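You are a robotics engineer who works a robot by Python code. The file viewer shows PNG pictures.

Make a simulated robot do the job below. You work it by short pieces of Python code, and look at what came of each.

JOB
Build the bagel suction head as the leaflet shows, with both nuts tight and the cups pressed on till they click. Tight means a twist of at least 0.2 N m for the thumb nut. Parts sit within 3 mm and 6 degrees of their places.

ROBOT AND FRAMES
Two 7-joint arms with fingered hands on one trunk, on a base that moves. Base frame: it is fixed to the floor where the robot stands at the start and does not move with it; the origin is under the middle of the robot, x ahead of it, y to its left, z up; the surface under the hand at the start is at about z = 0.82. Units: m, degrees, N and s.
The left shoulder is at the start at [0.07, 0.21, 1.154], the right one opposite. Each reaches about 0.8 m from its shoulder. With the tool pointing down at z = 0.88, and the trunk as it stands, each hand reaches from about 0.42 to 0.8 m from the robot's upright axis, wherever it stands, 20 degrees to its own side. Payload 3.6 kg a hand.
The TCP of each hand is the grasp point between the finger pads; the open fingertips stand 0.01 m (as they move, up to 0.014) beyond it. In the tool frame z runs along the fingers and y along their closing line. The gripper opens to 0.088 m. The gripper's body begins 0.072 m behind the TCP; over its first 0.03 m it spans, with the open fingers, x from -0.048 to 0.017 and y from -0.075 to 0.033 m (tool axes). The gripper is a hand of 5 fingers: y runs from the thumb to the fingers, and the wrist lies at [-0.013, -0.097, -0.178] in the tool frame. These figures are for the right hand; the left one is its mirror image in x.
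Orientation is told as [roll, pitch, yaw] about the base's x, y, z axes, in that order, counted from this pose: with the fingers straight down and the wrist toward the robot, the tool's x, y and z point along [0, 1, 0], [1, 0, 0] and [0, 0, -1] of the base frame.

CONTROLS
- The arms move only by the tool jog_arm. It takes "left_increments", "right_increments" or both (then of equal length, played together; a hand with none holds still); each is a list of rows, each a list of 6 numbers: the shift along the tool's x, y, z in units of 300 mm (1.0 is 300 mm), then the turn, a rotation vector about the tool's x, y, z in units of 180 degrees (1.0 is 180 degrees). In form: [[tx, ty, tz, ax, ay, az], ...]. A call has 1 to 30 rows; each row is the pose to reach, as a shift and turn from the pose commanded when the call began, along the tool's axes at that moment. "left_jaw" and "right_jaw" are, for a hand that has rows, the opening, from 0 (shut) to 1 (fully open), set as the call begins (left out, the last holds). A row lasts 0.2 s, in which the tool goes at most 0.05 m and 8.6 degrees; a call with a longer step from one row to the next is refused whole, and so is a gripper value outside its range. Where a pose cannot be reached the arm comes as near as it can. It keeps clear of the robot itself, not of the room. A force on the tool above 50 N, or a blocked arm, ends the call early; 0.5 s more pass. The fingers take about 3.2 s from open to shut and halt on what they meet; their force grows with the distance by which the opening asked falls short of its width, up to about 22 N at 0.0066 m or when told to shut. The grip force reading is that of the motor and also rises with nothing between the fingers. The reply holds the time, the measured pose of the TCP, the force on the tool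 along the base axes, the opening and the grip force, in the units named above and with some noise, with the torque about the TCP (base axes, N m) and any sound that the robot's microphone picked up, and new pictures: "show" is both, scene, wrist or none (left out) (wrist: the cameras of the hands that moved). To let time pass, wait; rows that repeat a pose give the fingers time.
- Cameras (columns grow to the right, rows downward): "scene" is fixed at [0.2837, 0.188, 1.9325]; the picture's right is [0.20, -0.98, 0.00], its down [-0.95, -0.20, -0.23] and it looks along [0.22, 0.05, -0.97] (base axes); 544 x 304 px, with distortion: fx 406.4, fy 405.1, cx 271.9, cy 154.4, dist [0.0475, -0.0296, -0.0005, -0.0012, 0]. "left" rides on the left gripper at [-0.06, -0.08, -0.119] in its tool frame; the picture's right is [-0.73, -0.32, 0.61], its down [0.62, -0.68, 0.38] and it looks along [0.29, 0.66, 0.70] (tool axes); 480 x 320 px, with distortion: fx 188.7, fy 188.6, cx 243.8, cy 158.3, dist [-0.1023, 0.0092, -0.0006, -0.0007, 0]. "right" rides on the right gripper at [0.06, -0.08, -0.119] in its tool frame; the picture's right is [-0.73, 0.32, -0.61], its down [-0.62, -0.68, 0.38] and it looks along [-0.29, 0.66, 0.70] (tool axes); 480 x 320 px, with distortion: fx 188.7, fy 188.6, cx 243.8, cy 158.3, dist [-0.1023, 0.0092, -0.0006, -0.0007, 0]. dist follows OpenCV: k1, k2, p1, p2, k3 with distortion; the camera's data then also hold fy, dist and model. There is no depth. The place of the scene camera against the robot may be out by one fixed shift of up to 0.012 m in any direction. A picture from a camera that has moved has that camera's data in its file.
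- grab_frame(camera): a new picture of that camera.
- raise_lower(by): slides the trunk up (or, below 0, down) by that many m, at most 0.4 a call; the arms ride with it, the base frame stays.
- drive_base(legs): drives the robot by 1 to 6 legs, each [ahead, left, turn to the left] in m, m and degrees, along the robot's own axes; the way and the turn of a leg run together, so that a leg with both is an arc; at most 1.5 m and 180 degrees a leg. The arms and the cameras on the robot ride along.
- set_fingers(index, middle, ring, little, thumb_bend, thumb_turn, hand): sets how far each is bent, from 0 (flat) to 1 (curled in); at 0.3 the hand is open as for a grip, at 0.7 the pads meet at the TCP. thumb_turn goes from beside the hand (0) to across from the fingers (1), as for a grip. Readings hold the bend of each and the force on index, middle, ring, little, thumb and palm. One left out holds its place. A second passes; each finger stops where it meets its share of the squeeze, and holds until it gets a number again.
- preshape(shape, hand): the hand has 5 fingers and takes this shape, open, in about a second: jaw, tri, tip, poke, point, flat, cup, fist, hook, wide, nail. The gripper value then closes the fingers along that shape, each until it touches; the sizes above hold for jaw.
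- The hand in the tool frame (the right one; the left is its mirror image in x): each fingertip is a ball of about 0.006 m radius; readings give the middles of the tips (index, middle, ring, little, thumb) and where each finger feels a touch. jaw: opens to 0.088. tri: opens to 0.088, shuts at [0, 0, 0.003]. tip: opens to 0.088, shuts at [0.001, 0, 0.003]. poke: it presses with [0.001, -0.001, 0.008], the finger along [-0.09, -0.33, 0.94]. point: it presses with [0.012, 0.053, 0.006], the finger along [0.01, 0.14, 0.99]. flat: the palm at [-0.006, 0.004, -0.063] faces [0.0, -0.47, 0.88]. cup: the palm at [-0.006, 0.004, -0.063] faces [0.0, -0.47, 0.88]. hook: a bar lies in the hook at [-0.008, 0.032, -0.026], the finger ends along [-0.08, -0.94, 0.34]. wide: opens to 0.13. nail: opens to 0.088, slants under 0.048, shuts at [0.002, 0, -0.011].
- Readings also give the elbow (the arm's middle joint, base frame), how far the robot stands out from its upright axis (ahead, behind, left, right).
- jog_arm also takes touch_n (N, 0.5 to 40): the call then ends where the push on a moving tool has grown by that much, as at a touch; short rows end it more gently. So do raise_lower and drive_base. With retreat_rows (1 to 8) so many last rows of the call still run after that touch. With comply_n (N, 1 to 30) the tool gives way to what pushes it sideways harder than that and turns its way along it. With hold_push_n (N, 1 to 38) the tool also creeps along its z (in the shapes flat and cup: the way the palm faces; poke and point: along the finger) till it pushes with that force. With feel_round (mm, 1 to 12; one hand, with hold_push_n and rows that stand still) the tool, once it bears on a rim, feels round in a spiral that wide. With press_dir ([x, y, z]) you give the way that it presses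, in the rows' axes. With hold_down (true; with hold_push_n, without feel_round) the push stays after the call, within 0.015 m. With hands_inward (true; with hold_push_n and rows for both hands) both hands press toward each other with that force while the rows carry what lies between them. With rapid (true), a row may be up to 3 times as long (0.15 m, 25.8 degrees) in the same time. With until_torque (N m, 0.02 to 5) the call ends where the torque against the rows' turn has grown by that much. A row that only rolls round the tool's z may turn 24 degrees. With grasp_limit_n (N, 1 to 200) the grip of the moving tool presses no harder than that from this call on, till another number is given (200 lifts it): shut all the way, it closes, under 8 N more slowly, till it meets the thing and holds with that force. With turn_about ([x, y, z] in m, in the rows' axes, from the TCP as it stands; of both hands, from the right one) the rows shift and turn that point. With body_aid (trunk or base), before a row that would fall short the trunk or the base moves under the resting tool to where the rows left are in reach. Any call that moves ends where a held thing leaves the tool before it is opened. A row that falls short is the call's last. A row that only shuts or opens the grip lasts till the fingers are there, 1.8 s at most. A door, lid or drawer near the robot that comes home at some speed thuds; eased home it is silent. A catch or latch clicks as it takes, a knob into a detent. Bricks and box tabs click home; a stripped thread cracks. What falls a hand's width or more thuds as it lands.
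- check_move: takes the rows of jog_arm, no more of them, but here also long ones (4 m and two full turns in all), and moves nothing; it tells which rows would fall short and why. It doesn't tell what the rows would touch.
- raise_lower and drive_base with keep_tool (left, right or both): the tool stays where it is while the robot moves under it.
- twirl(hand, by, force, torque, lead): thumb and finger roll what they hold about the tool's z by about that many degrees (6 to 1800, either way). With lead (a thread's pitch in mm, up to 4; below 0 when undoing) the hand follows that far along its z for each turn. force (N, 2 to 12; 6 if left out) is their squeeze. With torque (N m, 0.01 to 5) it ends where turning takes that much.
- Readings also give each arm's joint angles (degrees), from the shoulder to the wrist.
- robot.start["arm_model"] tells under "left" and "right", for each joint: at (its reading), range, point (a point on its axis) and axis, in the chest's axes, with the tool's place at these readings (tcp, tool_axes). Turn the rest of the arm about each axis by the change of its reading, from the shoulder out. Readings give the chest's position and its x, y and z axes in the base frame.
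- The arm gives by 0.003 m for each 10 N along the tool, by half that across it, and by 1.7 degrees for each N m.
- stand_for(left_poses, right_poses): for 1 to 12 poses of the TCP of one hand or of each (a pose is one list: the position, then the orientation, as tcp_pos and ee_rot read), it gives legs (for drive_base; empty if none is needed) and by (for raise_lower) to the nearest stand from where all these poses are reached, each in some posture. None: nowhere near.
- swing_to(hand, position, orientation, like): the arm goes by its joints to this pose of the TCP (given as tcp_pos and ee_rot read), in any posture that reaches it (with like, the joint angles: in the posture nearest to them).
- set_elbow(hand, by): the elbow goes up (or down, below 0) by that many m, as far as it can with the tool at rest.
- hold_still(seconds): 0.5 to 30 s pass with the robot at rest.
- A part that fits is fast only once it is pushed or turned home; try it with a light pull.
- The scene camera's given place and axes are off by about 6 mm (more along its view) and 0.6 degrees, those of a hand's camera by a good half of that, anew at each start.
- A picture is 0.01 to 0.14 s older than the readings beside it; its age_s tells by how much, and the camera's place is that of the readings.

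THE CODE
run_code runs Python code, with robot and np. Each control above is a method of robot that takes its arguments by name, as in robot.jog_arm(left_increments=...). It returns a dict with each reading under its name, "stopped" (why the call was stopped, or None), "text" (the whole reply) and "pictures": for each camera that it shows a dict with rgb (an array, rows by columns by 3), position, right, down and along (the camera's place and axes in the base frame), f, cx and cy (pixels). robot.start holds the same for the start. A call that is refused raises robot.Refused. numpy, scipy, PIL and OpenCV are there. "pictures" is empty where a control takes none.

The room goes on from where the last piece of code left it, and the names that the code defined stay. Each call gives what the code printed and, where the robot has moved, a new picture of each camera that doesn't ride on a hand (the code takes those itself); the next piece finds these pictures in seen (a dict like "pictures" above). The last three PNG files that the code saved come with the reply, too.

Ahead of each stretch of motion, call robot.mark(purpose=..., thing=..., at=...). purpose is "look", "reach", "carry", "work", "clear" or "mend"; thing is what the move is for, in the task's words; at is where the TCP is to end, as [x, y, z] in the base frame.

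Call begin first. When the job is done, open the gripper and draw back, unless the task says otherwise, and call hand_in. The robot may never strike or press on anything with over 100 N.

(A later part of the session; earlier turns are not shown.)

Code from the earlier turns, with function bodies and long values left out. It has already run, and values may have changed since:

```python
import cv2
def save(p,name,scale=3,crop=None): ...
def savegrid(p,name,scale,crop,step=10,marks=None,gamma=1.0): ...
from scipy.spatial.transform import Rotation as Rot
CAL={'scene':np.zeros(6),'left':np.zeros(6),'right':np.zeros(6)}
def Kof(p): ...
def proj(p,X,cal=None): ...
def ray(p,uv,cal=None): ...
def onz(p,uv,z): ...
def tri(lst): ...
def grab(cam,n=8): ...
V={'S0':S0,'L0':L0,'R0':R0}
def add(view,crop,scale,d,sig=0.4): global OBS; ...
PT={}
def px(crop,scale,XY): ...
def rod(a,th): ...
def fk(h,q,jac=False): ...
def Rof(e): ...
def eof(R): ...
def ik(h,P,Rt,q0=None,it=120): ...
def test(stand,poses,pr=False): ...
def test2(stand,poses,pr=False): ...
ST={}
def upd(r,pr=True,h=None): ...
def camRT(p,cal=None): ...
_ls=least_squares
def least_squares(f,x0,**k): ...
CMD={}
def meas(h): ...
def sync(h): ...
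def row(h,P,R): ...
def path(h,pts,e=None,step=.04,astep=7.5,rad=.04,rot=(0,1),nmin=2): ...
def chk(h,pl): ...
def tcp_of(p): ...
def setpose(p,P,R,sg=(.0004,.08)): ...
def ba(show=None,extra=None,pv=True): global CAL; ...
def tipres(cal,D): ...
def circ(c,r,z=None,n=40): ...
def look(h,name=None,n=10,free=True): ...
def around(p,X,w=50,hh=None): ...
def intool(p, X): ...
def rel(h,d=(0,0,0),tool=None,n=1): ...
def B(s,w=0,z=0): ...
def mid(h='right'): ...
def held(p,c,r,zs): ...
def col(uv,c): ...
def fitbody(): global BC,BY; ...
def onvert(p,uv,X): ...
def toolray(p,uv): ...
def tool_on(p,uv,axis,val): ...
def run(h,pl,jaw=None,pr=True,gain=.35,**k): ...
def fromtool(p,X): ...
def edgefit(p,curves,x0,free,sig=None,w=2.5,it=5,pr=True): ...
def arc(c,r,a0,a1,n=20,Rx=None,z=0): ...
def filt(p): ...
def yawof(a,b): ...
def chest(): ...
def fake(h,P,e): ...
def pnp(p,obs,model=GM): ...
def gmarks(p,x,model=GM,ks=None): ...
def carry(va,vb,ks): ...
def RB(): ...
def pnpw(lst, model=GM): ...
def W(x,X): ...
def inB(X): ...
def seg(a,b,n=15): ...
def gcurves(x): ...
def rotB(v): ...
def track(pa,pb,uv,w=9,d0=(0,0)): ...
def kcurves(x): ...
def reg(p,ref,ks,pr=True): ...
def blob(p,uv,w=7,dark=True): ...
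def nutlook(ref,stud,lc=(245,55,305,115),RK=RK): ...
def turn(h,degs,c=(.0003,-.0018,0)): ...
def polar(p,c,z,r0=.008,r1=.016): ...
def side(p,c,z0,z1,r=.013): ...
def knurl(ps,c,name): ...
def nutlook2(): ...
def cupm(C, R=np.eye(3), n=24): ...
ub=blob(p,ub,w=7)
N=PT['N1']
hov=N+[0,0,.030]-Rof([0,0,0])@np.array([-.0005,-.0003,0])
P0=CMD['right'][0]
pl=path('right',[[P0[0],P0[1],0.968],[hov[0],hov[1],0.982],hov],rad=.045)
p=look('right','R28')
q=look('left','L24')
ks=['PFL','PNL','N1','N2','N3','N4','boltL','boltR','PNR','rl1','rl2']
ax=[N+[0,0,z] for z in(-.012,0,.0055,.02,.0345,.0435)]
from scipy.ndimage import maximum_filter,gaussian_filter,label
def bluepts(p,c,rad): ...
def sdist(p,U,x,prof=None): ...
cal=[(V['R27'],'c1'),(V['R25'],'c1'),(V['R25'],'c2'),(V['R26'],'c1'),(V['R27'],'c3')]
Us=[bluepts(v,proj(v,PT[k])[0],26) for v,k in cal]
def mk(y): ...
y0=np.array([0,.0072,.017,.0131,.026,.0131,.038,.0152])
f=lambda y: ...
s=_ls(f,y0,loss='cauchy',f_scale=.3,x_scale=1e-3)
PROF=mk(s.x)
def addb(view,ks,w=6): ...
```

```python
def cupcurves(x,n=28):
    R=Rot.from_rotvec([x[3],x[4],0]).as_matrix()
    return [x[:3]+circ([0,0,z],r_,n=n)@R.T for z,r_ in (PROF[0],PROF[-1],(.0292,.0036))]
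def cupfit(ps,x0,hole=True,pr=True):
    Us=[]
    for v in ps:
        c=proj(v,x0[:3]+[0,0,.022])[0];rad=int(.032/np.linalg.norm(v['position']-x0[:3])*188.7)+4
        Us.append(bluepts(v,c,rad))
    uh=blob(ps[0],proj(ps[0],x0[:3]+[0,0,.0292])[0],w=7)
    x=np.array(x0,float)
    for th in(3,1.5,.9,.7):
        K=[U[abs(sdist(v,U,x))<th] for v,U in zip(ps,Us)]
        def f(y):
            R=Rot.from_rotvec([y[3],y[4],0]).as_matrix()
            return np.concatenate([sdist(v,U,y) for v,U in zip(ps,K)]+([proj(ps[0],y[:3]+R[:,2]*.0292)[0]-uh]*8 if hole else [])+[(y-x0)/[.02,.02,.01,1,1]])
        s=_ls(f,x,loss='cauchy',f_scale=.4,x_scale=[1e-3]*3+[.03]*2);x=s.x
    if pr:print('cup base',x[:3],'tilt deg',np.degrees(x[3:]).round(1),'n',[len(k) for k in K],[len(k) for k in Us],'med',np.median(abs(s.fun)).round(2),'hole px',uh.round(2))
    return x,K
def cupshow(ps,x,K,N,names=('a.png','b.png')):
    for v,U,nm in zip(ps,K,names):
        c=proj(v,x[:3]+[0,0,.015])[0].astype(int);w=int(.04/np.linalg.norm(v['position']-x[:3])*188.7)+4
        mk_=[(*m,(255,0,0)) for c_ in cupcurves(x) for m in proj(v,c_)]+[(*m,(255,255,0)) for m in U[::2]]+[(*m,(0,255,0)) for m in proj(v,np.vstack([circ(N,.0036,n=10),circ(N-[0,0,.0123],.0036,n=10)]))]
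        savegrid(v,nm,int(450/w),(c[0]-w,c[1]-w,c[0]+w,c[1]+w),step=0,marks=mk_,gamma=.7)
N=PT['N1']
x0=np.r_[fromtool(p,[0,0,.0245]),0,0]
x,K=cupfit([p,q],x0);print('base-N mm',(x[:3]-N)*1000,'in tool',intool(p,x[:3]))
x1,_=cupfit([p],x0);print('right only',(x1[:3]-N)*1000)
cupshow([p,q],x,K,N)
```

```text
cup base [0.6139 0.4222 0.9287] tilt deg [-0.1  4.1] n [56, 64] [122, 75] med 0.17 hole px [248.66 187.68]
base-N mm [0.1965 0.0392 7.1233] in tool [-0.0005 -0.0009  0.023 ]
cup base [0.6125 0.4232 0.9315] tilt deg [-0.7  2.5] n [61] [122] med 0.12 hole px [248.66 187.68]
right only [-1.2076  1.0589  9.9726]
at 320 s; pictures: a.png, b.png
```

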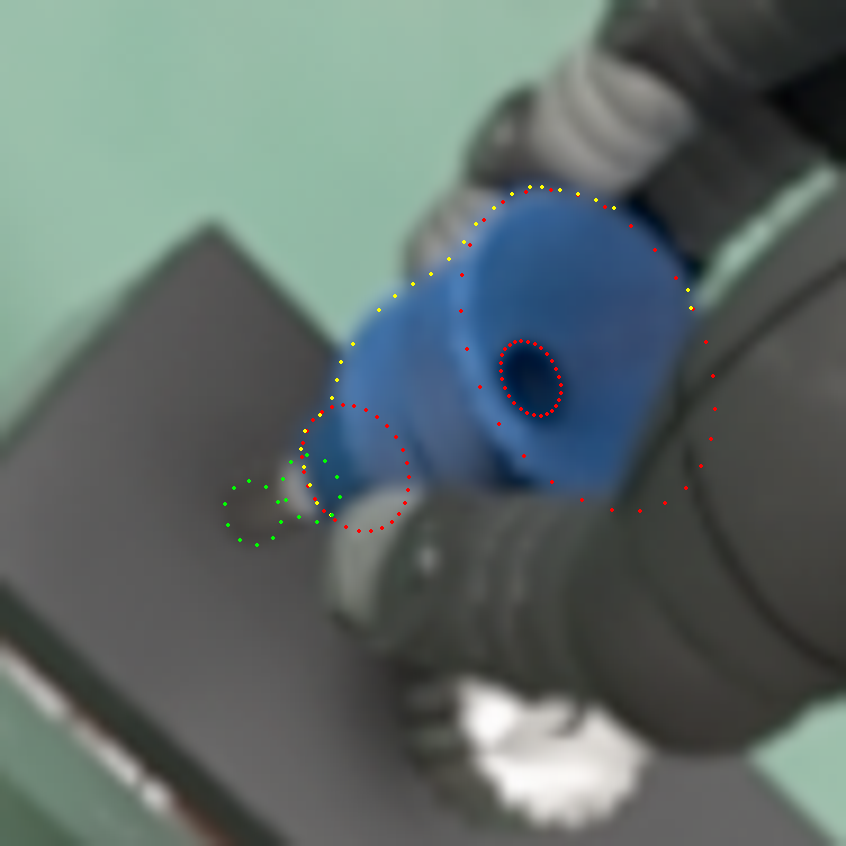

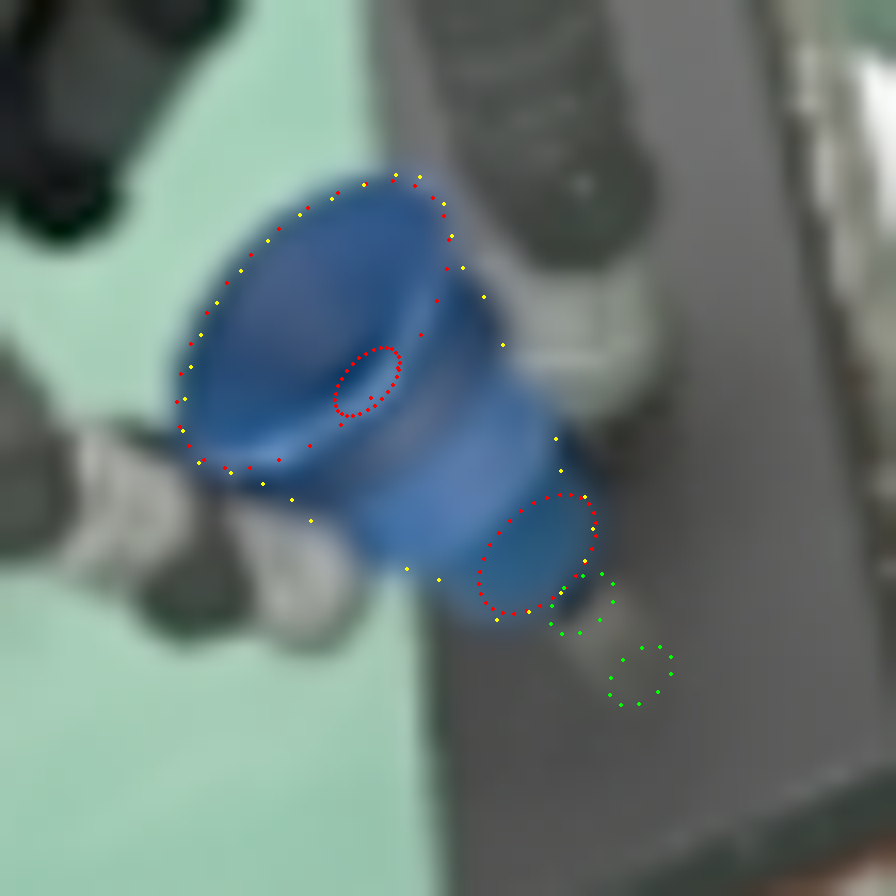

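```python
addb('R28',['boltL'],8);addb('R28',['boltR'],7);addb('R28',['N2','N3'],5);addb('L24',['boltL','boltR'],5);addb('L23',['boltL','boltR'],5);addb('L23',['N1','N2','N3'],3)
add('R28',(195,135),10,{'PFL':(186,349)},.3);add('R28',(0,0),3,{'rl1':(86,425),'rl2':(109,449),'PNL':(552,614),'tTL':(993,790)},.5)
add('L24',(210,25),10,{'PNR':(697,38),'tBL':(903,108)},.4)
add('L23',(215,0),9,{'PNR':(583,257),'tBL':(767,320),'PFR':(424,364),'tTL':(290,617)},.4)
ba(show=['N1','N2','N3','PFL','PNR','tBL','boltL','boltR'],pv=False);PT['N4']=B(-.11,0,.0279)
print(CAL['R28'],CAL['L24'],CAL['L23'])
N=PT['N1']
x,K=cupfit([p,q],x);print('base-N mm',(x[:3]-N)*1000,'in tool',intool(p,x[:3]))
cupshow([p,q],x,K,N)
savegrid(V['L23'],'c.png',14,(245,65,309,129),step=0,marks=[(*m,(0,255,0)) for m in proj(V['L23'],np.vstack([circ(N,.0036,n=10),circ(N-[0,0,.0123],.0036,n=10)]))],gamma=.7)
```

```text
R28 boltL [-0.4   0.38]
R28 boltR [-0.45  0.47]
R28 N2 [-0.21  0.38]
R28 N3 [-0.12  0.66]
L24 boltL [ 0.23 -0.15]
L24 boltR [-0.14  0.01]
L23 boltL [ 0.17 -0.06]
L23 boltR [0.05 0.19]
L23 N1 [-0.21 -0.  ]
L23 N2 [-0.13  0.18]
L23 N3 [0.04 0.16]
N1 [0.6137 0.4221 0.9217] sd [0.4 0.4 0.7] L19[-0. -0.] R22[-0. -0.] R23[0. 0.] R24[ 0.1 -0. ] R26[-0.1  0.1] L21[-0.1  0. ] L23[0.1 0.1]
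N2 [0.6024 0.3533 0.9217] sd [0.4 0.4 0.7] L19[ 0.  -0.1] R26[ 0.1 -0. ] L21[0.2 0.1] R28[-0.1 -0.1] L23[ 0.1 -0.1]
N3 [0.5895 0.2746 0.9217] sd [0.4 0.5 0.7] L19[ 0.2 -0.2] R22[0.1 0.1] R24[-0.1 -0. ] R26[ 0.1 -0. ] L21[-0.1  0.1] R28[-0.  -0.1] L23[ 0. -0.]
PFL [0.6422 0.4425 0.909 ] sd [0.4 0.4 0.7] L19[0.  0.4] R22[ 0.3 -0.1] L20[-0.1  0.4] R23[-0.3  0.1] R24[0.2 0.2] R26[-0.1 -0.2] L21[-0.2 -0.1] R28[0.  0.4]
PNR [0.55   0.185  0.9088] sd [0.5 0.6 0.7] L19[ 0.1 -0.4] R26[ 0.1 -0.2] L21[ 0.2 -0.2] L24[ 0.  -0.4] L23[ 0.  -0.2]
boltL [0.5682 0.3761 0.8312] sd [0.4 0.4 0.7] L0[0.  0.2] R1[0.1 0.2] L1[-0.   0.1] S0[0.2 0.2] R5[-0.2  0.2] L2[0.3 0.1] R8[0. 0.] L9[-0.1  0.1] L10[ 0.1 -0.2] L11[-0.1 -0.1] L15[-0.1  0. ] L19[ 0.1 -0.1] R22[-0. -0.] L20[-0.1 -0.2] R23[-0.1  0. ] R24[ 0. -0.] R26[ 0.1 -0.1] L21[0.2 0.1] R28[-0.1 -0. ] L24[-0.1  0.1] L23[-0.2  0.1]
boltR [0.5496 0.2637 0.8311] sd [0.4 0.4 0.7] L0[ 0.2 -0. ] S0[-0.1 -0.1] R1[-0.  0.] R2[0.3 0. ] R10[-0.   0.1] L9[0.  0.1] R11[-0.   0.1] L10[-0.2  0.2] R12[-0.   0.1] L11[-0.2  0.3] R13[0. 0.] L15[ 0.1 -0.1] R16[-0. -0.] L19[ 0.1 -0.1] R22[ 0.2 -0.1] R23[0.2 0. ] R26[0.  0.1] L21[ 0.  -0.1] R28[0.1 0. ] L24[0.2 0.1] L23[ 0. -0.]
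tBL [0.5114 0.1152 0.8249] sd [0.4 0.4 0.7] S0[0.3 0.3] L0[-0.  -0.4] R0[-0.2 -0. ] R1[-0.2 -0.1] R2[-0.2 -0. ] R3[ 0.  -0.1] R10[-0. -0.] R11[-0.1 -0. ] R12[-0.1 -0. ] R13[-0.1 -0. ] R16[ 0. -0.] R19[-0.1 -0. ] L19[-0.4 -0.3] L20[-0.3 -0.1] R25[ 0.2 -0.1] L24[-0.2 -0.4] L23[-0.  -0.2]
scene [ 1.5 -1.9 18.1] [-0.21  0.27 -0.18] sd [2.8 4.  1.3] [0.21 0.14 0.06]
left [-0.1 -3.8 -3.2] [ 0.16 -0.1  -0.79] sd [0.5 0.4 0.7] [0.07 0.08 0.06]
right [-2.1  0.8 -5.3] [-0.23 -0.    0.24] sd [0.4 0.4 0.6] [0.08 0.08 0.06]
[ 0.0005 -0.0004 -0.0001  0.0002  0.0002  0.001 ] [ 0.0002  0.0004  0.0002 -0.0013 -0.0003 -0.0014] [-0.0002  0.0003  0.     -0.0014 -0.0001  0.0005]
cup base [0.6143 0.4218 0.9288] tilt deg [-0.1  4. ] n [56, 66] [122, 75] med 0.19 hole px [248.66 187.68]
base-N mm [ 0.5891 -0.345   7.0663] in tool [-0.0005 -0.001   0.0228]
at 320 s; pictures: a.png, b.png, c.png
```

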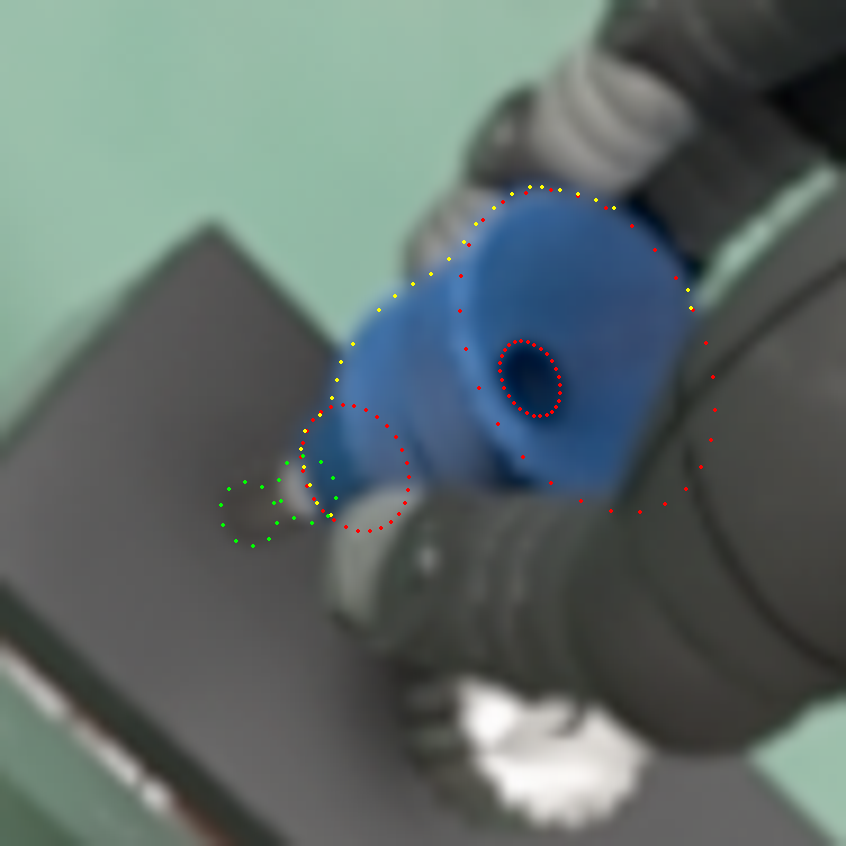

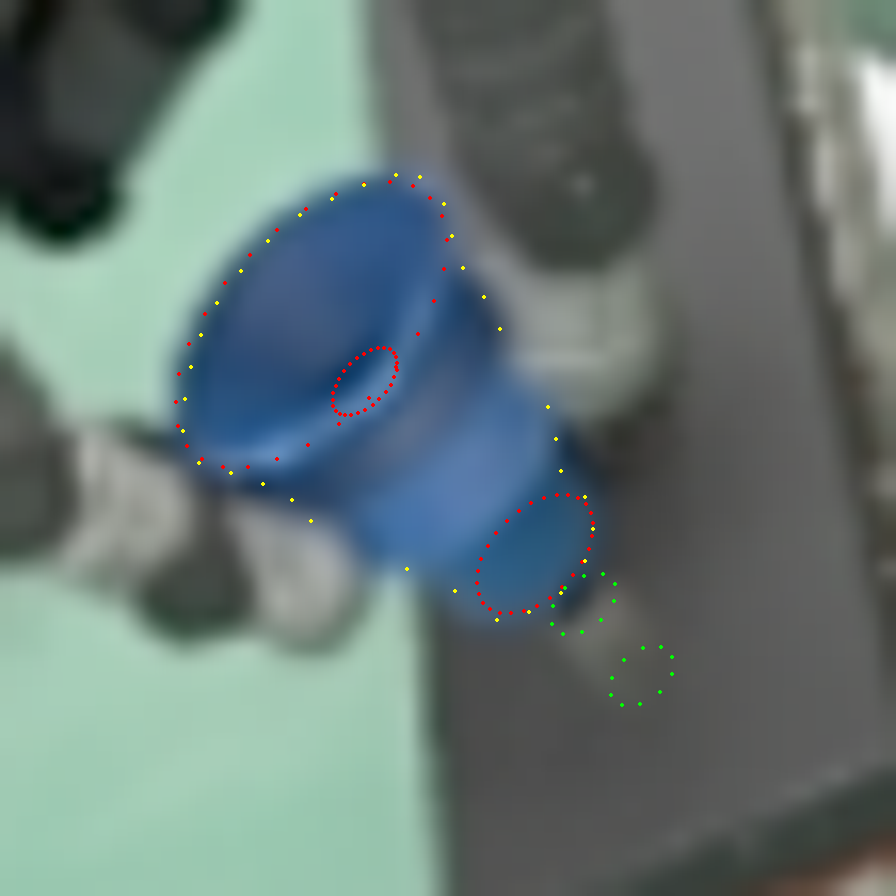

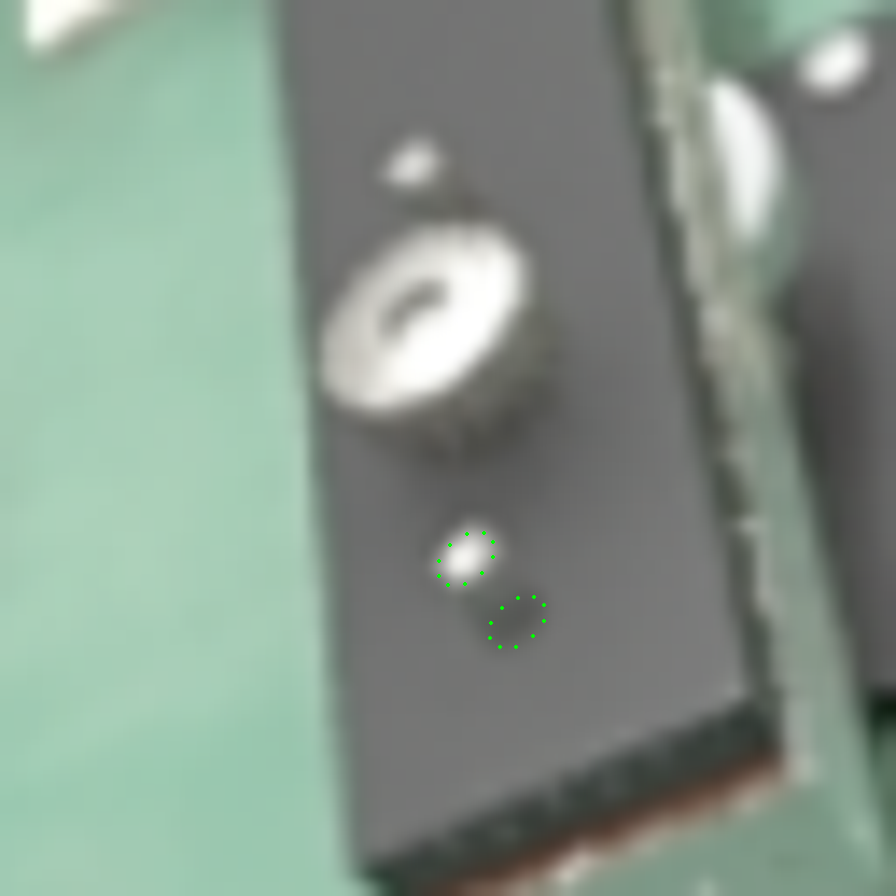

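```python
def seatrows(p,bt,tilt,N,z1,step=.0018):
    # bt: cup base in the tool; rows that straighten the cup about its base, centre it, then sink
    P0,R0=CMD['right'];b=fromtool(p,bt);dR=Rot.from_rotvec([-tilt[0],-tilt[1],0]).as_matrix()
    R1=dR@R0;bc=P0+R0@bt;d=np.r_[N[:2]-b[:2],0]
    zs=np.arange(min(b[2]-.002,N[2]+.004),z1-1e-5,-step)
    return [(bc+d+[0,0,z-b[2]]-R1@bt,R1) for z in zs]
bt=np.array([-.0007,-.0007,.0233])
pl=seatrows(p,bt,np.radians([0,3.7]),N,.9085)
chk('right',pl)
r=run('right',pl,touch_n=3)
RK3=['boltL','N2','N3','PFL','rl1','rl2','PNL','tTL'];LK3=['boltL','boltR','PNR','tBL']
def regb(v,ks,cs=(),pr=True):
    # register by bright discs (and corners)
    X=[];U=[];g=v['rgbf'].mean(2).astype(np.float32);v['name']='tmp%d'%id(v);CAL[v['name']]=np.zeros(6)
    for k in ks:
        u0=proj(v,PT[k])[0];w=int(np.ceil((.0075 if k[0]=='b' else .004)/np.linalg.norm(v['position']-PT[k])*188.7))+1
        try:u_=blob(v,u0,w=w,dark=False)
        except Exception:continue
        if np.linalg.norm(u_-u0)<2.5:X.append(PT[k]);U.append(u_)
    for k in cs:
        u0=proj(v,PT[k])[0]
        if not(8<u0[0]<472 and 8<u0[1]<312):continue
        u_=cv2.cornerSubPix(np.sqrt(g),np.float32([[u0]]),(5,5),(1,1),(3,40,.01))[0,0]
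        if 1e-3<np.linalg.norm(u_-u0)<2.5:X.append(PT[k]);U.append(u_)
    def f(y):
        cal=dict(CAL);cal[v['name']]=y;return np.r_[(proj(v,np.array(X),cal)-U).ravel()/.2,y/np.array([.0008]*3+[.002]*3)]
    s=_ls(f,np.zeros(6),x_scale=1e-3,loss='soft_l1');CAL[v['name']]=s.x
    if pr:print('regb',len(X),s.x,'res',(s.fun[:-6]*.2).round(1))
def cuplook(N,rk,rc,lk=('boltL','boltR'),lc=('PNR','tBL'),free=False):
    p=look('right',free=free);q=look('left');regb(p,rk,rc);regb(q,lk,lc)
    x,K=cupfit([p,q],np.r_[fromtool(p,bt),0,0]);print('base-N mm',(x[:3]-N)*1000,'in tool',intool(p,x[:3]),'N in tool',intool(p,N))
    cupshow([p,q],x,K,N);return p,q,x
p,q,x=cuplook(N,['boltL','boltR','N2','N3'],['PFL','tTL'])
```

```text
10 rows: every row is in reach
right fingertips at the last pose, as now bent (base frame): [[0.628, 0.428, 0.93], [0.628, 0.413, 0.931], [0.605, 0.401, 0.988], [0.604, 0.391, 0.992], [0.596, 0.422, 0.93]]
t 322.0 stopped: None | right joints allow a turn about the tool's z of: [40.0, -60.0]
  right [0.6118, 0.4219, 0.9341] [0.5, -3.5, -0.3] F [0.1, 1.3, 1.9] T [0.02, -0.02, -0.02] w 0.016 gf 22.3 ff [11.1, 9.7, 0.1, 0.0, 22.0, 0.0] q [94.5, -1.5, -102.5, 96.8, -128.6, 78.5, -82.6]
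   err mm [-0.1 -1.6  0.7] deg [ 0.5   0.2  -0.27]
   touch [[0.0057, 0.0123, 0.0033], [-0.007, 0.0115, 0.0033], None, None, [-0.0006, -0.0139, 0.0023]]
regb 5 [ 0.0006  0.0007 -0.0002 -0.001  -0.0007  0.0032] res [ 0.   0.   0.   0.1 -0.  -0.1 -0.1 -0.   0.1 -0.1]
regb 4 [ 0.0003  0.0004  0.0005 -0.0013  0.0001  0.0006] res [ 0.   0.1  0.3  0.  -0.9 -1.9 -0.   0.1]
cup base [0.6124 0.4242 0.9119] tilt deg [4.1 1.4] n [65, 50] [126, 69] med 0.2 hole px [249.18 187.76]
base-N mm [-1.3457  2.0695 -9.8572] in tool [ 0.0014 -0.0018  0.0219] N in tool [-0.0006  0.0002  0.0122]
at 322 s; pictures: scene, a.png, b.png
```

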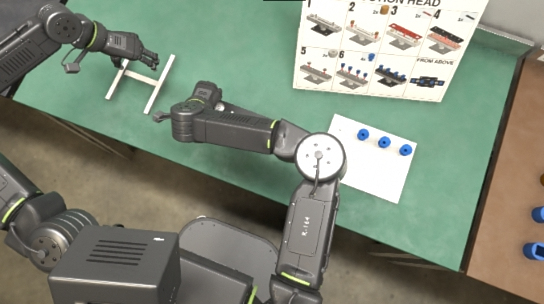

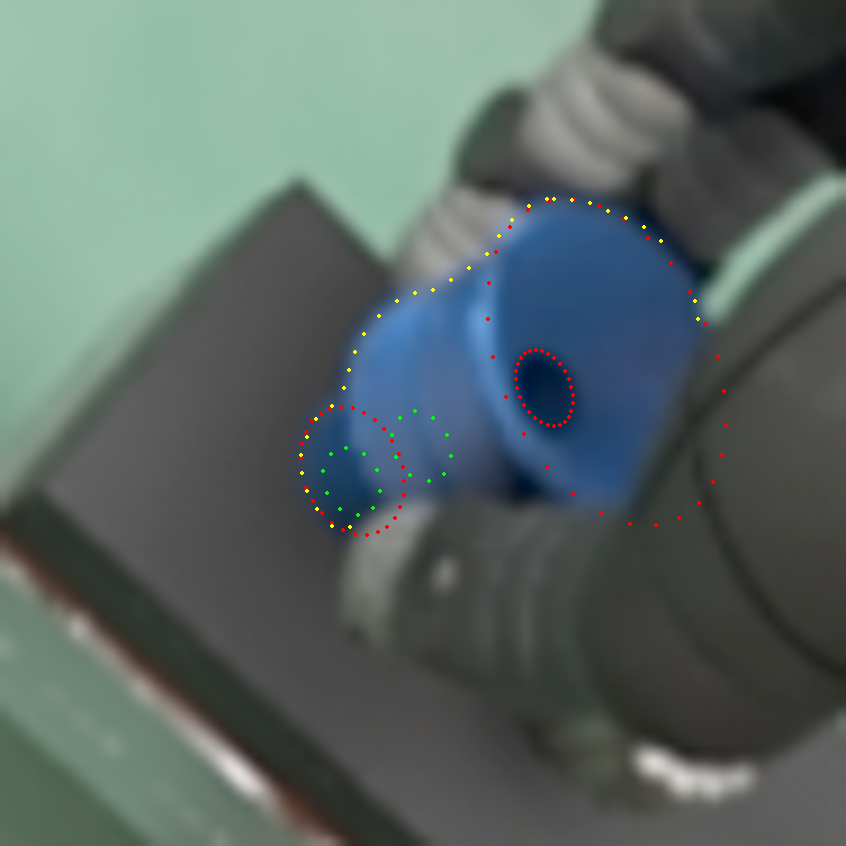

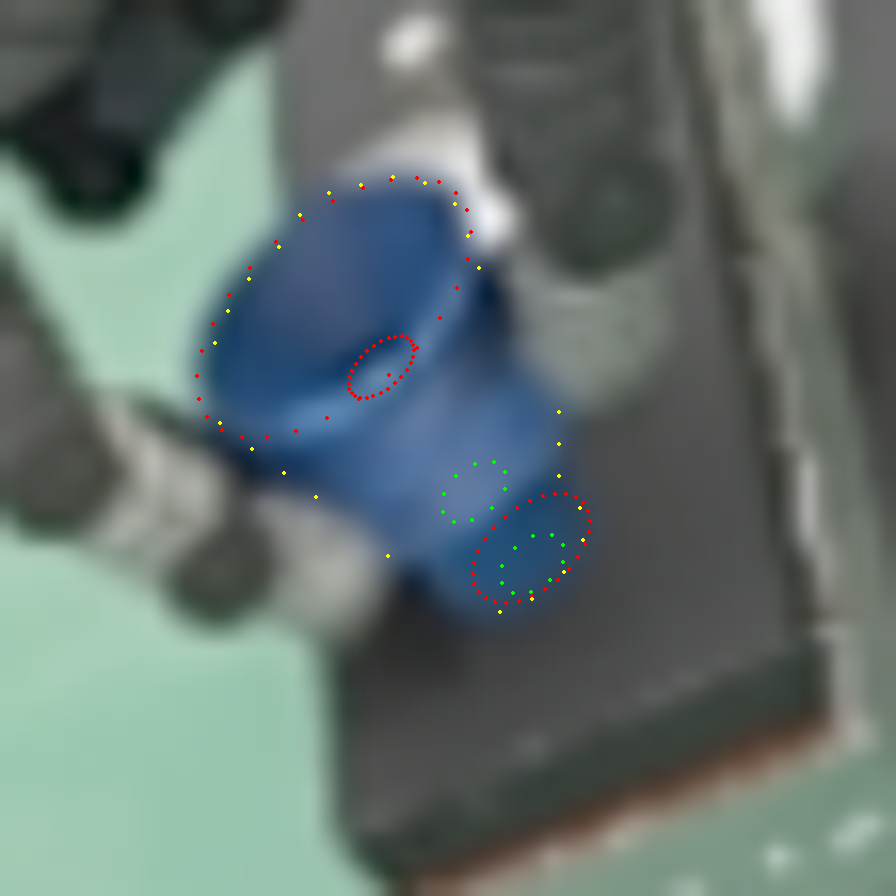

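```python
robot.mark(purpose='work',thing='first suction cup',at=[0.612,0.4225,0.932])
P0,R0=CMD['right']
pl=[(P0+[0,.0006,-.001*i],R0) for i in range(1,8)]
r=run('right',pl,touch_n=14)
print([l for l in r['text'].split('\n') if not l.startswith('left')])
p,q,x=cuplook(N,['boltL','boltR','N2','N3'],['PFL','tTL'],lc=['tBL'])
```

```text
t 323.6 stopped: None | right joints allow a turn about the tool's z of: [40.0, -60.0] ; heard: snap
  right [0.6131, 0.4236, 0.9314] [0.4, -3.8, -0.2] F [0.2, 1.7, 9.3] T [-0.02, 0.06, -0.02] w 0.0161 gf 21.9 ff [10.5, 9.5, 0.0, 0.0, 21.3, 0.1] q [94.2, -1.6, -102.8, 96.5, -129.0, 78.3, -82.4]
   err mm [ 1.2 -0.   2.6] deg [ 0.4  -0.1  -0.17]
   touch [[0.0069, 0.0114, 0.0031], [-0.0072, 0.0113, 0.0032], None, None, [0.0003, -0.0126, 0.0018]]
['time: 323.6', 'right_tcp_pos: [0.6131, 0.4236, 0.9314]', 'right_ee_rot: [0.4, -3.8, -0.2]', 'right_force: [0.2, 1.7, 9.3]', 'right_torque: [-0.02, 0.06, -0.02]', 'right_gripper_width: 0.0161', 'right_gripper_force: 21.9', 'right_shape: tri', 'right_bend: [0.62, 0.62, 1.0, 1.0, 0.6, 1.0]', 'right_finger forces: [10.5, 9.5, 0.0, 0.0, 21.3, 0.1]', 'right_fingertips: [[0.0089, 0.0136, 0.0036], [-0.0087, 0.015, 0.0035], [-0.0209, -0.0039, -0.0558], [-0.031, -0.0049, -0.0591], [-0.0011, -0.0171, 0.0014]]', 'right_touch: [[0.0069, 0.0114, 0.0031], [-0.0072, 0.0113, 0.0032], -, -, [0.0003, -0.0126, 0.0018]]', 'right_joint angles: [94.2, -1.6, -102.8, 96.5, -129.0, 78.3, -82.4]', 'right_elbow: [0.4621, 0.1251, 1.1701]', "right joints allow a turn about the tool's z of: [40.0, -60.0]", 'trunk travel left (down, up): [-0.689, 0.251]', 'robot x, y, heading: [0.1204, 0.3578, -9.6]', 'stands out: [0.533, 0.267, 0.568, 0.267]', 'chest position: [0.1223, 0.3609, 1.1534]', 'chest axes: [[0.986, -0.1665, -0.0019],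 [0.1665, 0.986, -0.0019], [0.0021, 0.0016, 1.0]]', 'heard: snap']
regb 5 [-0.0003 -0.0005 -0.0002 -0.0011  0.0007  0.0018] res [ 0.1  0.1 -0.1  0.   0.  -0.1 -0.   0.   0.  -0. ]
regb 3 [ 0.      0.0001  0.0001 -0.0007  0.0002 -0.0003] res [-0.   0.1  0.1 -0.  -0.1 -0.1]
cup base [0.6125 0.4243 0.9096] tilt deg [2.4 2.3] n [68, 56] [132, 69] med 0.18 hole px [249.02 186.71]
base-N mm [ -1.2077   2.1819 -12.1865] in tool [ 0.0013 -0.0017  0.0215] N in tool [-0.0008  0.0003  0.0094]
at 324 s; pictures: scene, a.png, b.png
```

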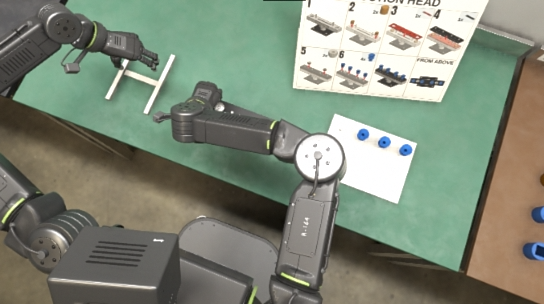

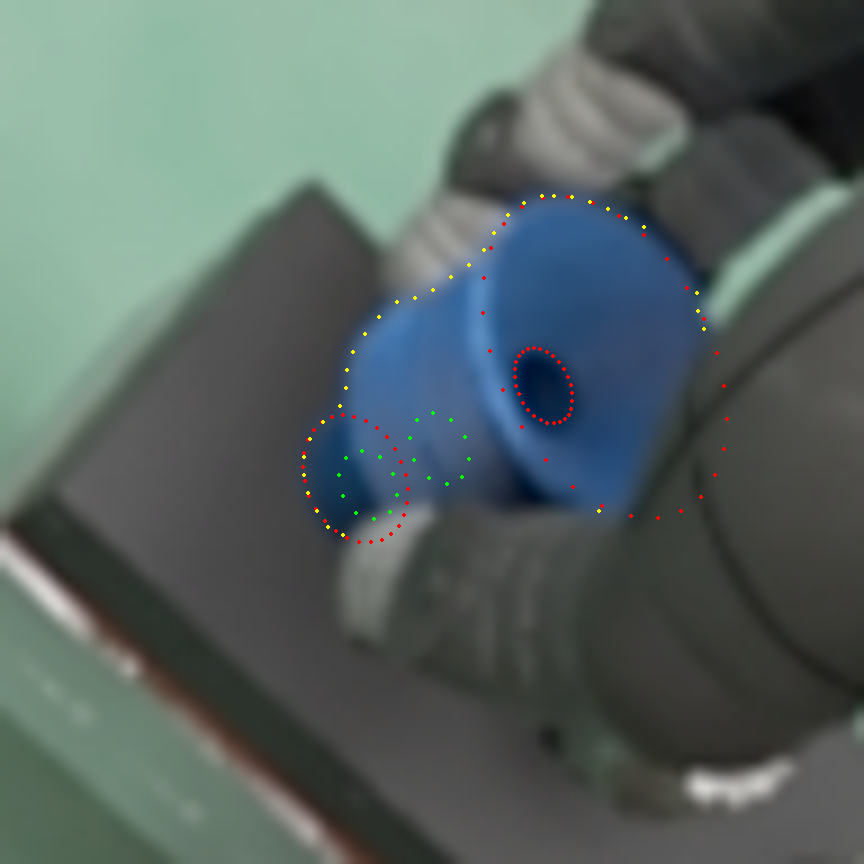

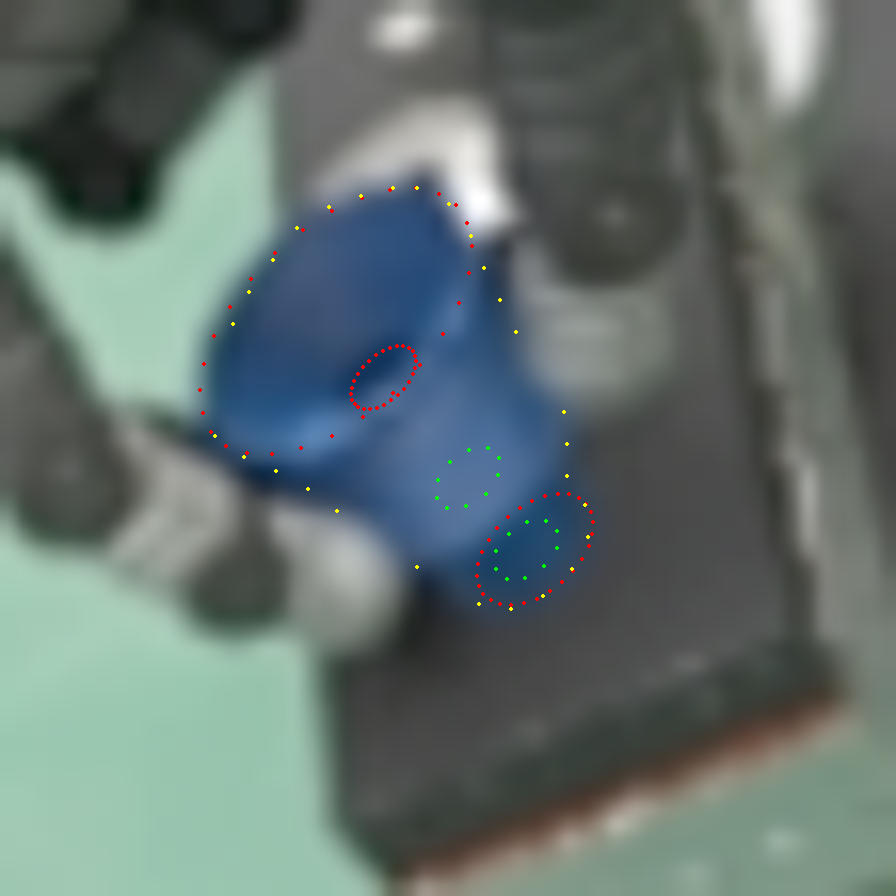

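```python
pl=rel('right',(0,0,.0078),n=3)
r=run('right',pl+[pl[-1]]*3,gain=0)
p,q,x=cuplook(N,['boltL','boltR','N2','N3'],['PFL','tTL'],lc=['tBL'])
```

```text
t 325.0 stopped: None | right joints allow a turn about the tool's z of: [40.0, -60.0]
  right [0.6123, 0.4235, 0.9324] [0.3, -3.3, -0.1] F [1.9, 2.9, -3.8] T [0.02, 0.01, 0.03] w 0.016 gf 22.0 ff [12.3, 9.0, 0.1, 0.1, 20.4, 0.0] q [94.5, -1.5, -102.7, 96.8, -128.6, 78.4, -82.6]
   err mm [-0.3 -0.3 -1.2] deg [ 0.3   0.4  -0.08]
   touch [[0.0065, 0.0122, 0.0026], [-0.0067, 0.0124, 0.0037], None, None, [-0.0004, -0.0141, 0.0024]]
   meanF [0.93, 2.8, -3.12]
regb 5 [ 0.0005 -0.0003 -0.0001 -0.0019 -0.0011  0.0016] res [ 0.   0.   0.   0.1 -0.1 -0.1  0.  -0.   0.2 -0.1]
regb 3 [ 0.0003  0.0002  0.     -0.0008 -0.0001  0.0003] res [-0.   0.1  0.1  0.1 -0.1 -0.2]
cup base [0.6125 0.424  0.9094] tilt deg [2.1 2.5] n [62, 56] [126, 70] med 0.19 hole px [248.32 187.33]
base-N mm [ -1.1639   1.9071 -12.3798] in tool [ 0.0011 -0.0019  0.0226] N in tool [-0.0007  0.      0.0103]
at 325 s; pictures: scene, a.png, b.png
```

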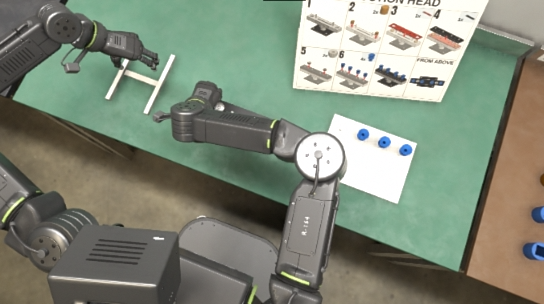

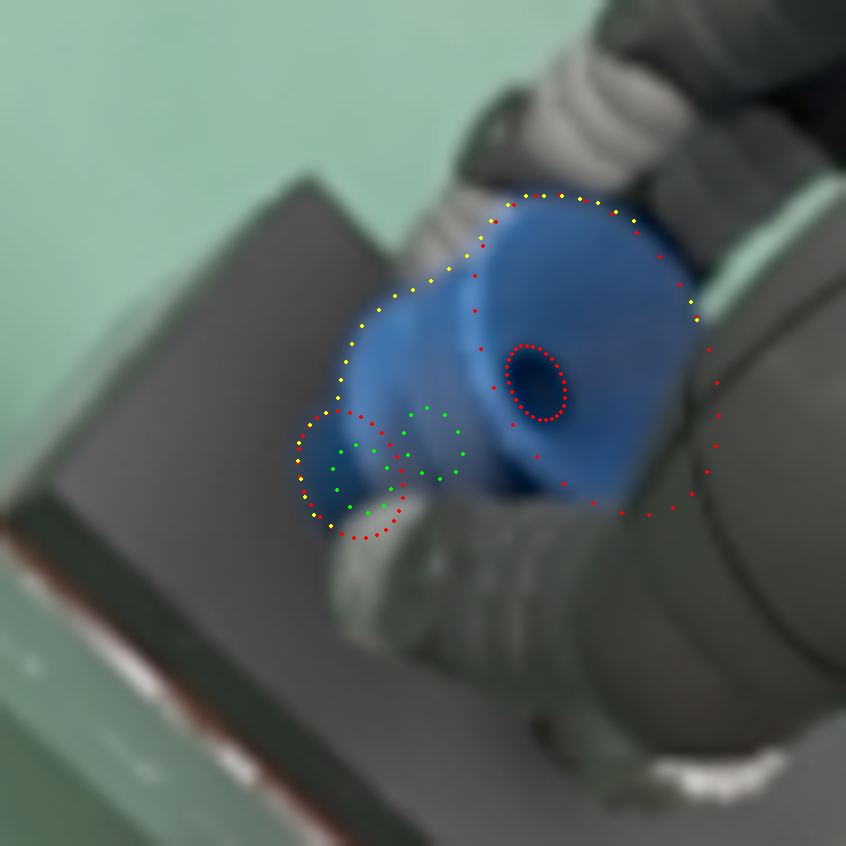

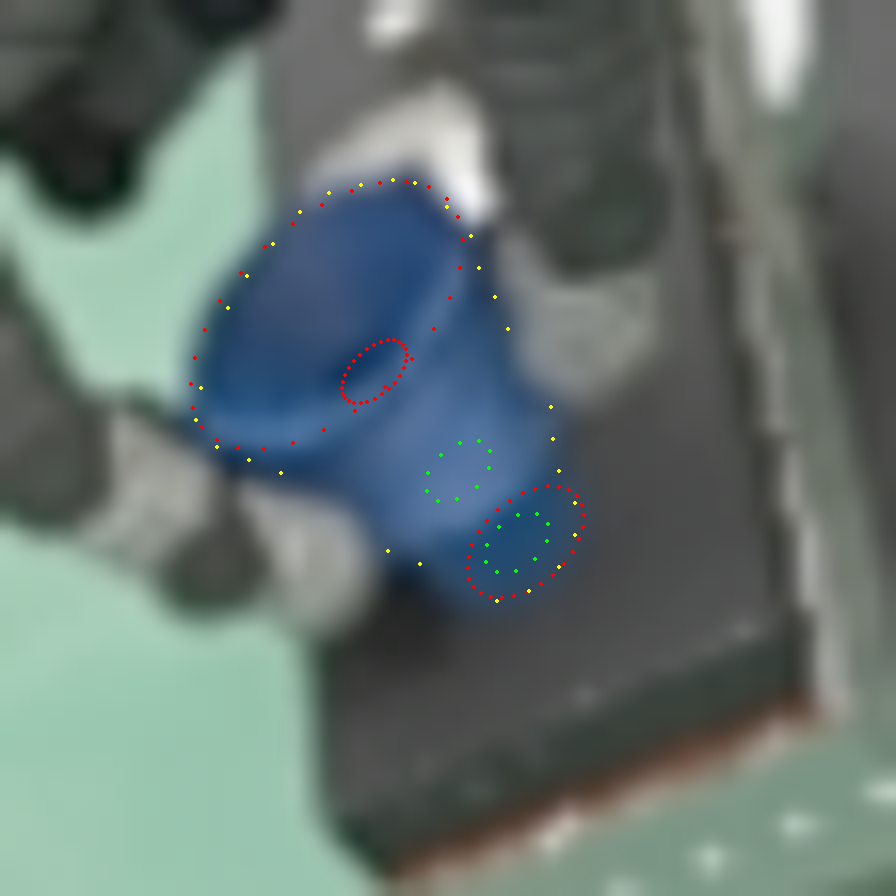

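```python
pS,qS=p,q
robot.mark(purpose='clear',thing='first suction cup',at=[0.613,0.4225,0.975])
r=run('right',rel('right',(.0007,0,0),n=1)*3,jaw=.048/.088)
p=look('right');q=look('left');regb(p,['boltL','boltR','N2','N3'],['PFL','tTL']);regb(q,['boltL','boltR'],['tBL'])
pF,qF=p,q
print(ST['right_fingertips'],intool(p,N+[0,0,.025]))
x,K=cupfit([p,q],x);print((x[:3]-N)*1000);cupshow([p,q],x,K,N)
```

```text
t 327.2 stopped: None | right joints allow a turn about the tool's z of: [40.0, -60.0]
  right [0.6133, 0.4232, 0.9338] [0.3, -3.5, -0.2] F [0.3, -0.2, 0.0] T [0.01, -0.01, 0.01] w 0.0476 gf 0.0 ff [0.0, 0.0, 0.1, 0.0, 0.0, 0.1] q [94.6, -1.5, -102.6, 96.7, -128.5, 78.5, -82.6]
   err mm [ 0.3 -0.2 -0.9] deg [ 0.3   0.2  -0.18]
   meanF [0.23, -0.29, 0.19]
regb 5 [-0.0002 -0.0006 -0.0001 -0.0005 -0.0006  0.0005] res [-0.1  0.1 -0.   0.1 -0.2 -0.1  0.2 -0.   0.2 -0.1]
regb 3 [ 0.0001  0.0002  0.0001 -0.0009  0.0001  0.    ] res [-0.   0.1  0.2 -0.  -0.1 -0.1]
[[0.0082, 0.0301, 0.0039], [-0.007, 0.0301, 0.0034], [-0.0207, -0.0055, -0.0472], [-0.0308, -0.0072, -0.0525], [0.0002, -0.0312, 0.0032]] [-0.0002  0.0015 -0.0127]
cup base [0.6127 0.4244 0.9094] tilt deg [2.8 1. ] n [84, 65] [122, 71] med 0.19 hole px [246.5  187.98]
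[ -0.981    2.219  -12.3299]
at 327 s; pictures: scene, a.png, b.png
```

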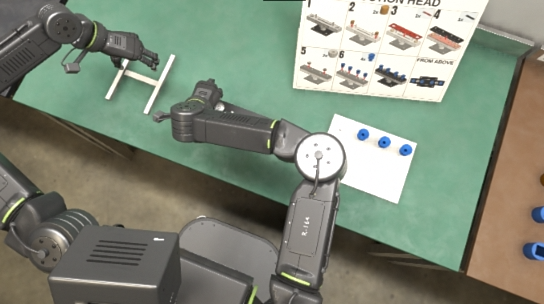

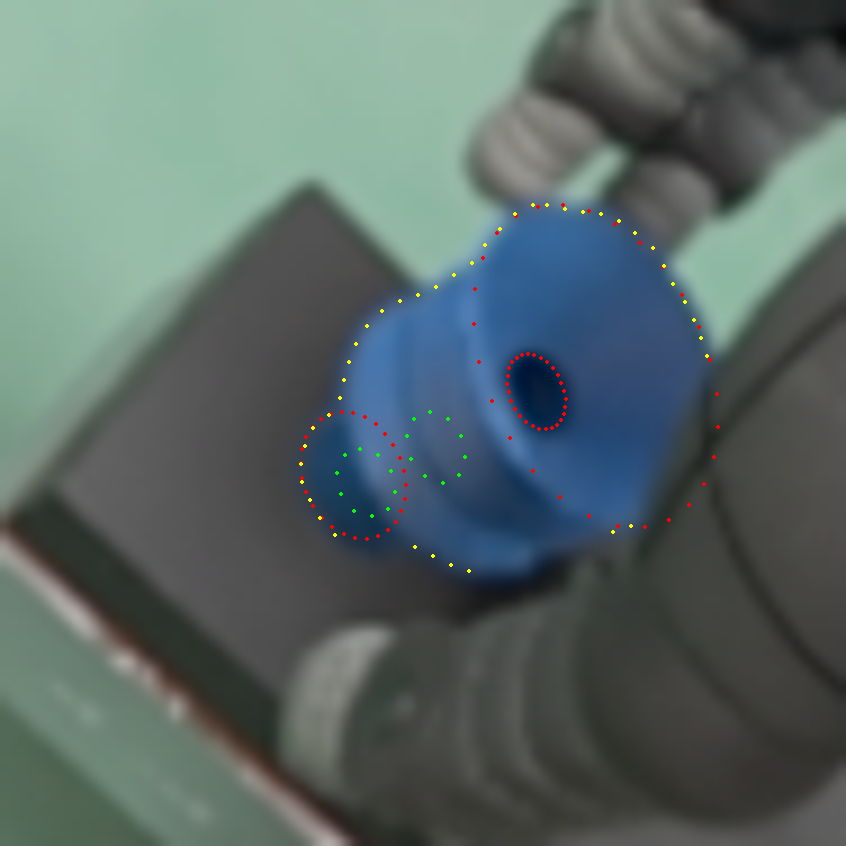

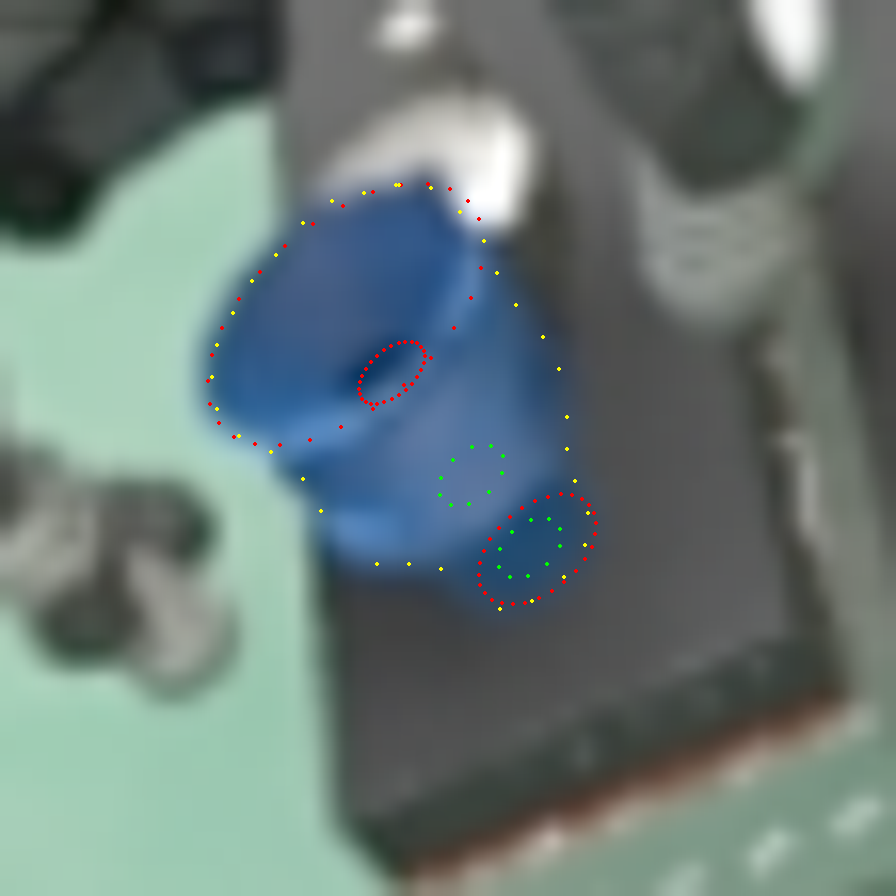

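```python
C=PT['c2'];hov=np.array([C[0],C[1],0.880])
P0=CMD['right'][0]
pl=path('right',[[N[0],N[1],1.0],[C[0],C[1],0.945],hov],e=[0,0,0],rad=.03,rot=(.1,.8))
chk('right',pl);print(np.array([x[0] for x in pl]).round(3))
robot.mark(purpose='reach',thing='second suction cup',at=[round(float(C[0]),4),round(float(C[1]),4),0.849])
r=run('right',pl+[pl[-1]]*2)
p=look('right','R29');q=look('left','L25');regb(q,['boltL','boltR','N2','N3'],['tBL'])
ub=blob(p,proj(p,C)[0],w=5);print(intool(p,C),tool_on(p,[ub],2,intool(p,C)[2]))
savegrid(p,'a.png',3,(0,0,480,320),step=0,marks=proj(p,np.array([PT[k] for k in ['c2','c3','c4','tTL','tBL','tTR','tBR','xLf']])))
savegrid(q,'b.png',9,(215,0,335,140),step=0,gamma=.8)
```

```text
18 rows: every row is in reach
right fingertips at the last pose, as now bent (base frame): [[0.664, 0.012, 0.874], [0.663, -0.003, 0.874], [0.628, -0.018, 0.925], [0.627, -0.028, 0.93], [0.603, 0.004, 0.875]]
[[0.613 0.423 0.949]
 [0.613 0.423 0.969]
 [0.614 0.415 0.991]
 [0.615 0.388 0.995]
 [0.617 0.357 0.991]
 [0.619 0.323 0.987]
 [0.621 0.287 0.982]
 [0.623 0.249 0.977]
 [0.624 0.212 0.972]
 [0.626 0.174 0.967]
 [0.628 0.137 0.962]
 [0.63  0.101 0.958]
 [0.632 0.067 0.953]
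 [0.633 0.035 0.949]
 [0.635 0.01  0.938]
 [0.635 0.004 0.915]
 [0.635 0.004 0.895]
 [0.635 0.004 0.88 ]]
t 332.2 stopped: None | right joints allow a turn about the tool's z of: [110.0, -20.0]
  right [0.6339, 0.0045, 0.879] [0.2, 0.0, -0.1] F [0.2, 0.4, 0.0] T [0.0, 0.02, -0.02] w 0.0476 gf 0.0 ff [0.0, 0.0, 0.0, 0.0, 0.0, 0.1] q [98.0, 58.7, -117.7, 102.9, -121.1, 40.7, -127.7]
   err mm [-1.2  0.8 -1. ] deg [ 0.2 -0.  -0.1]
   meanF [-0.07, -0.17, 0.02]
regb 5 [-0.0002 -0.0001  0.0001 -0.0018  0.0004  0.    ] res [-0.   0.   0.1 -0.   0.1 -0.   0.   0.  -0.1 -0.1]
[-0.0005  0.0009  0.025 ] [-0.0003  0.002   0.025 ]
at 332 s; pictures: scene, a.png, b.png
```

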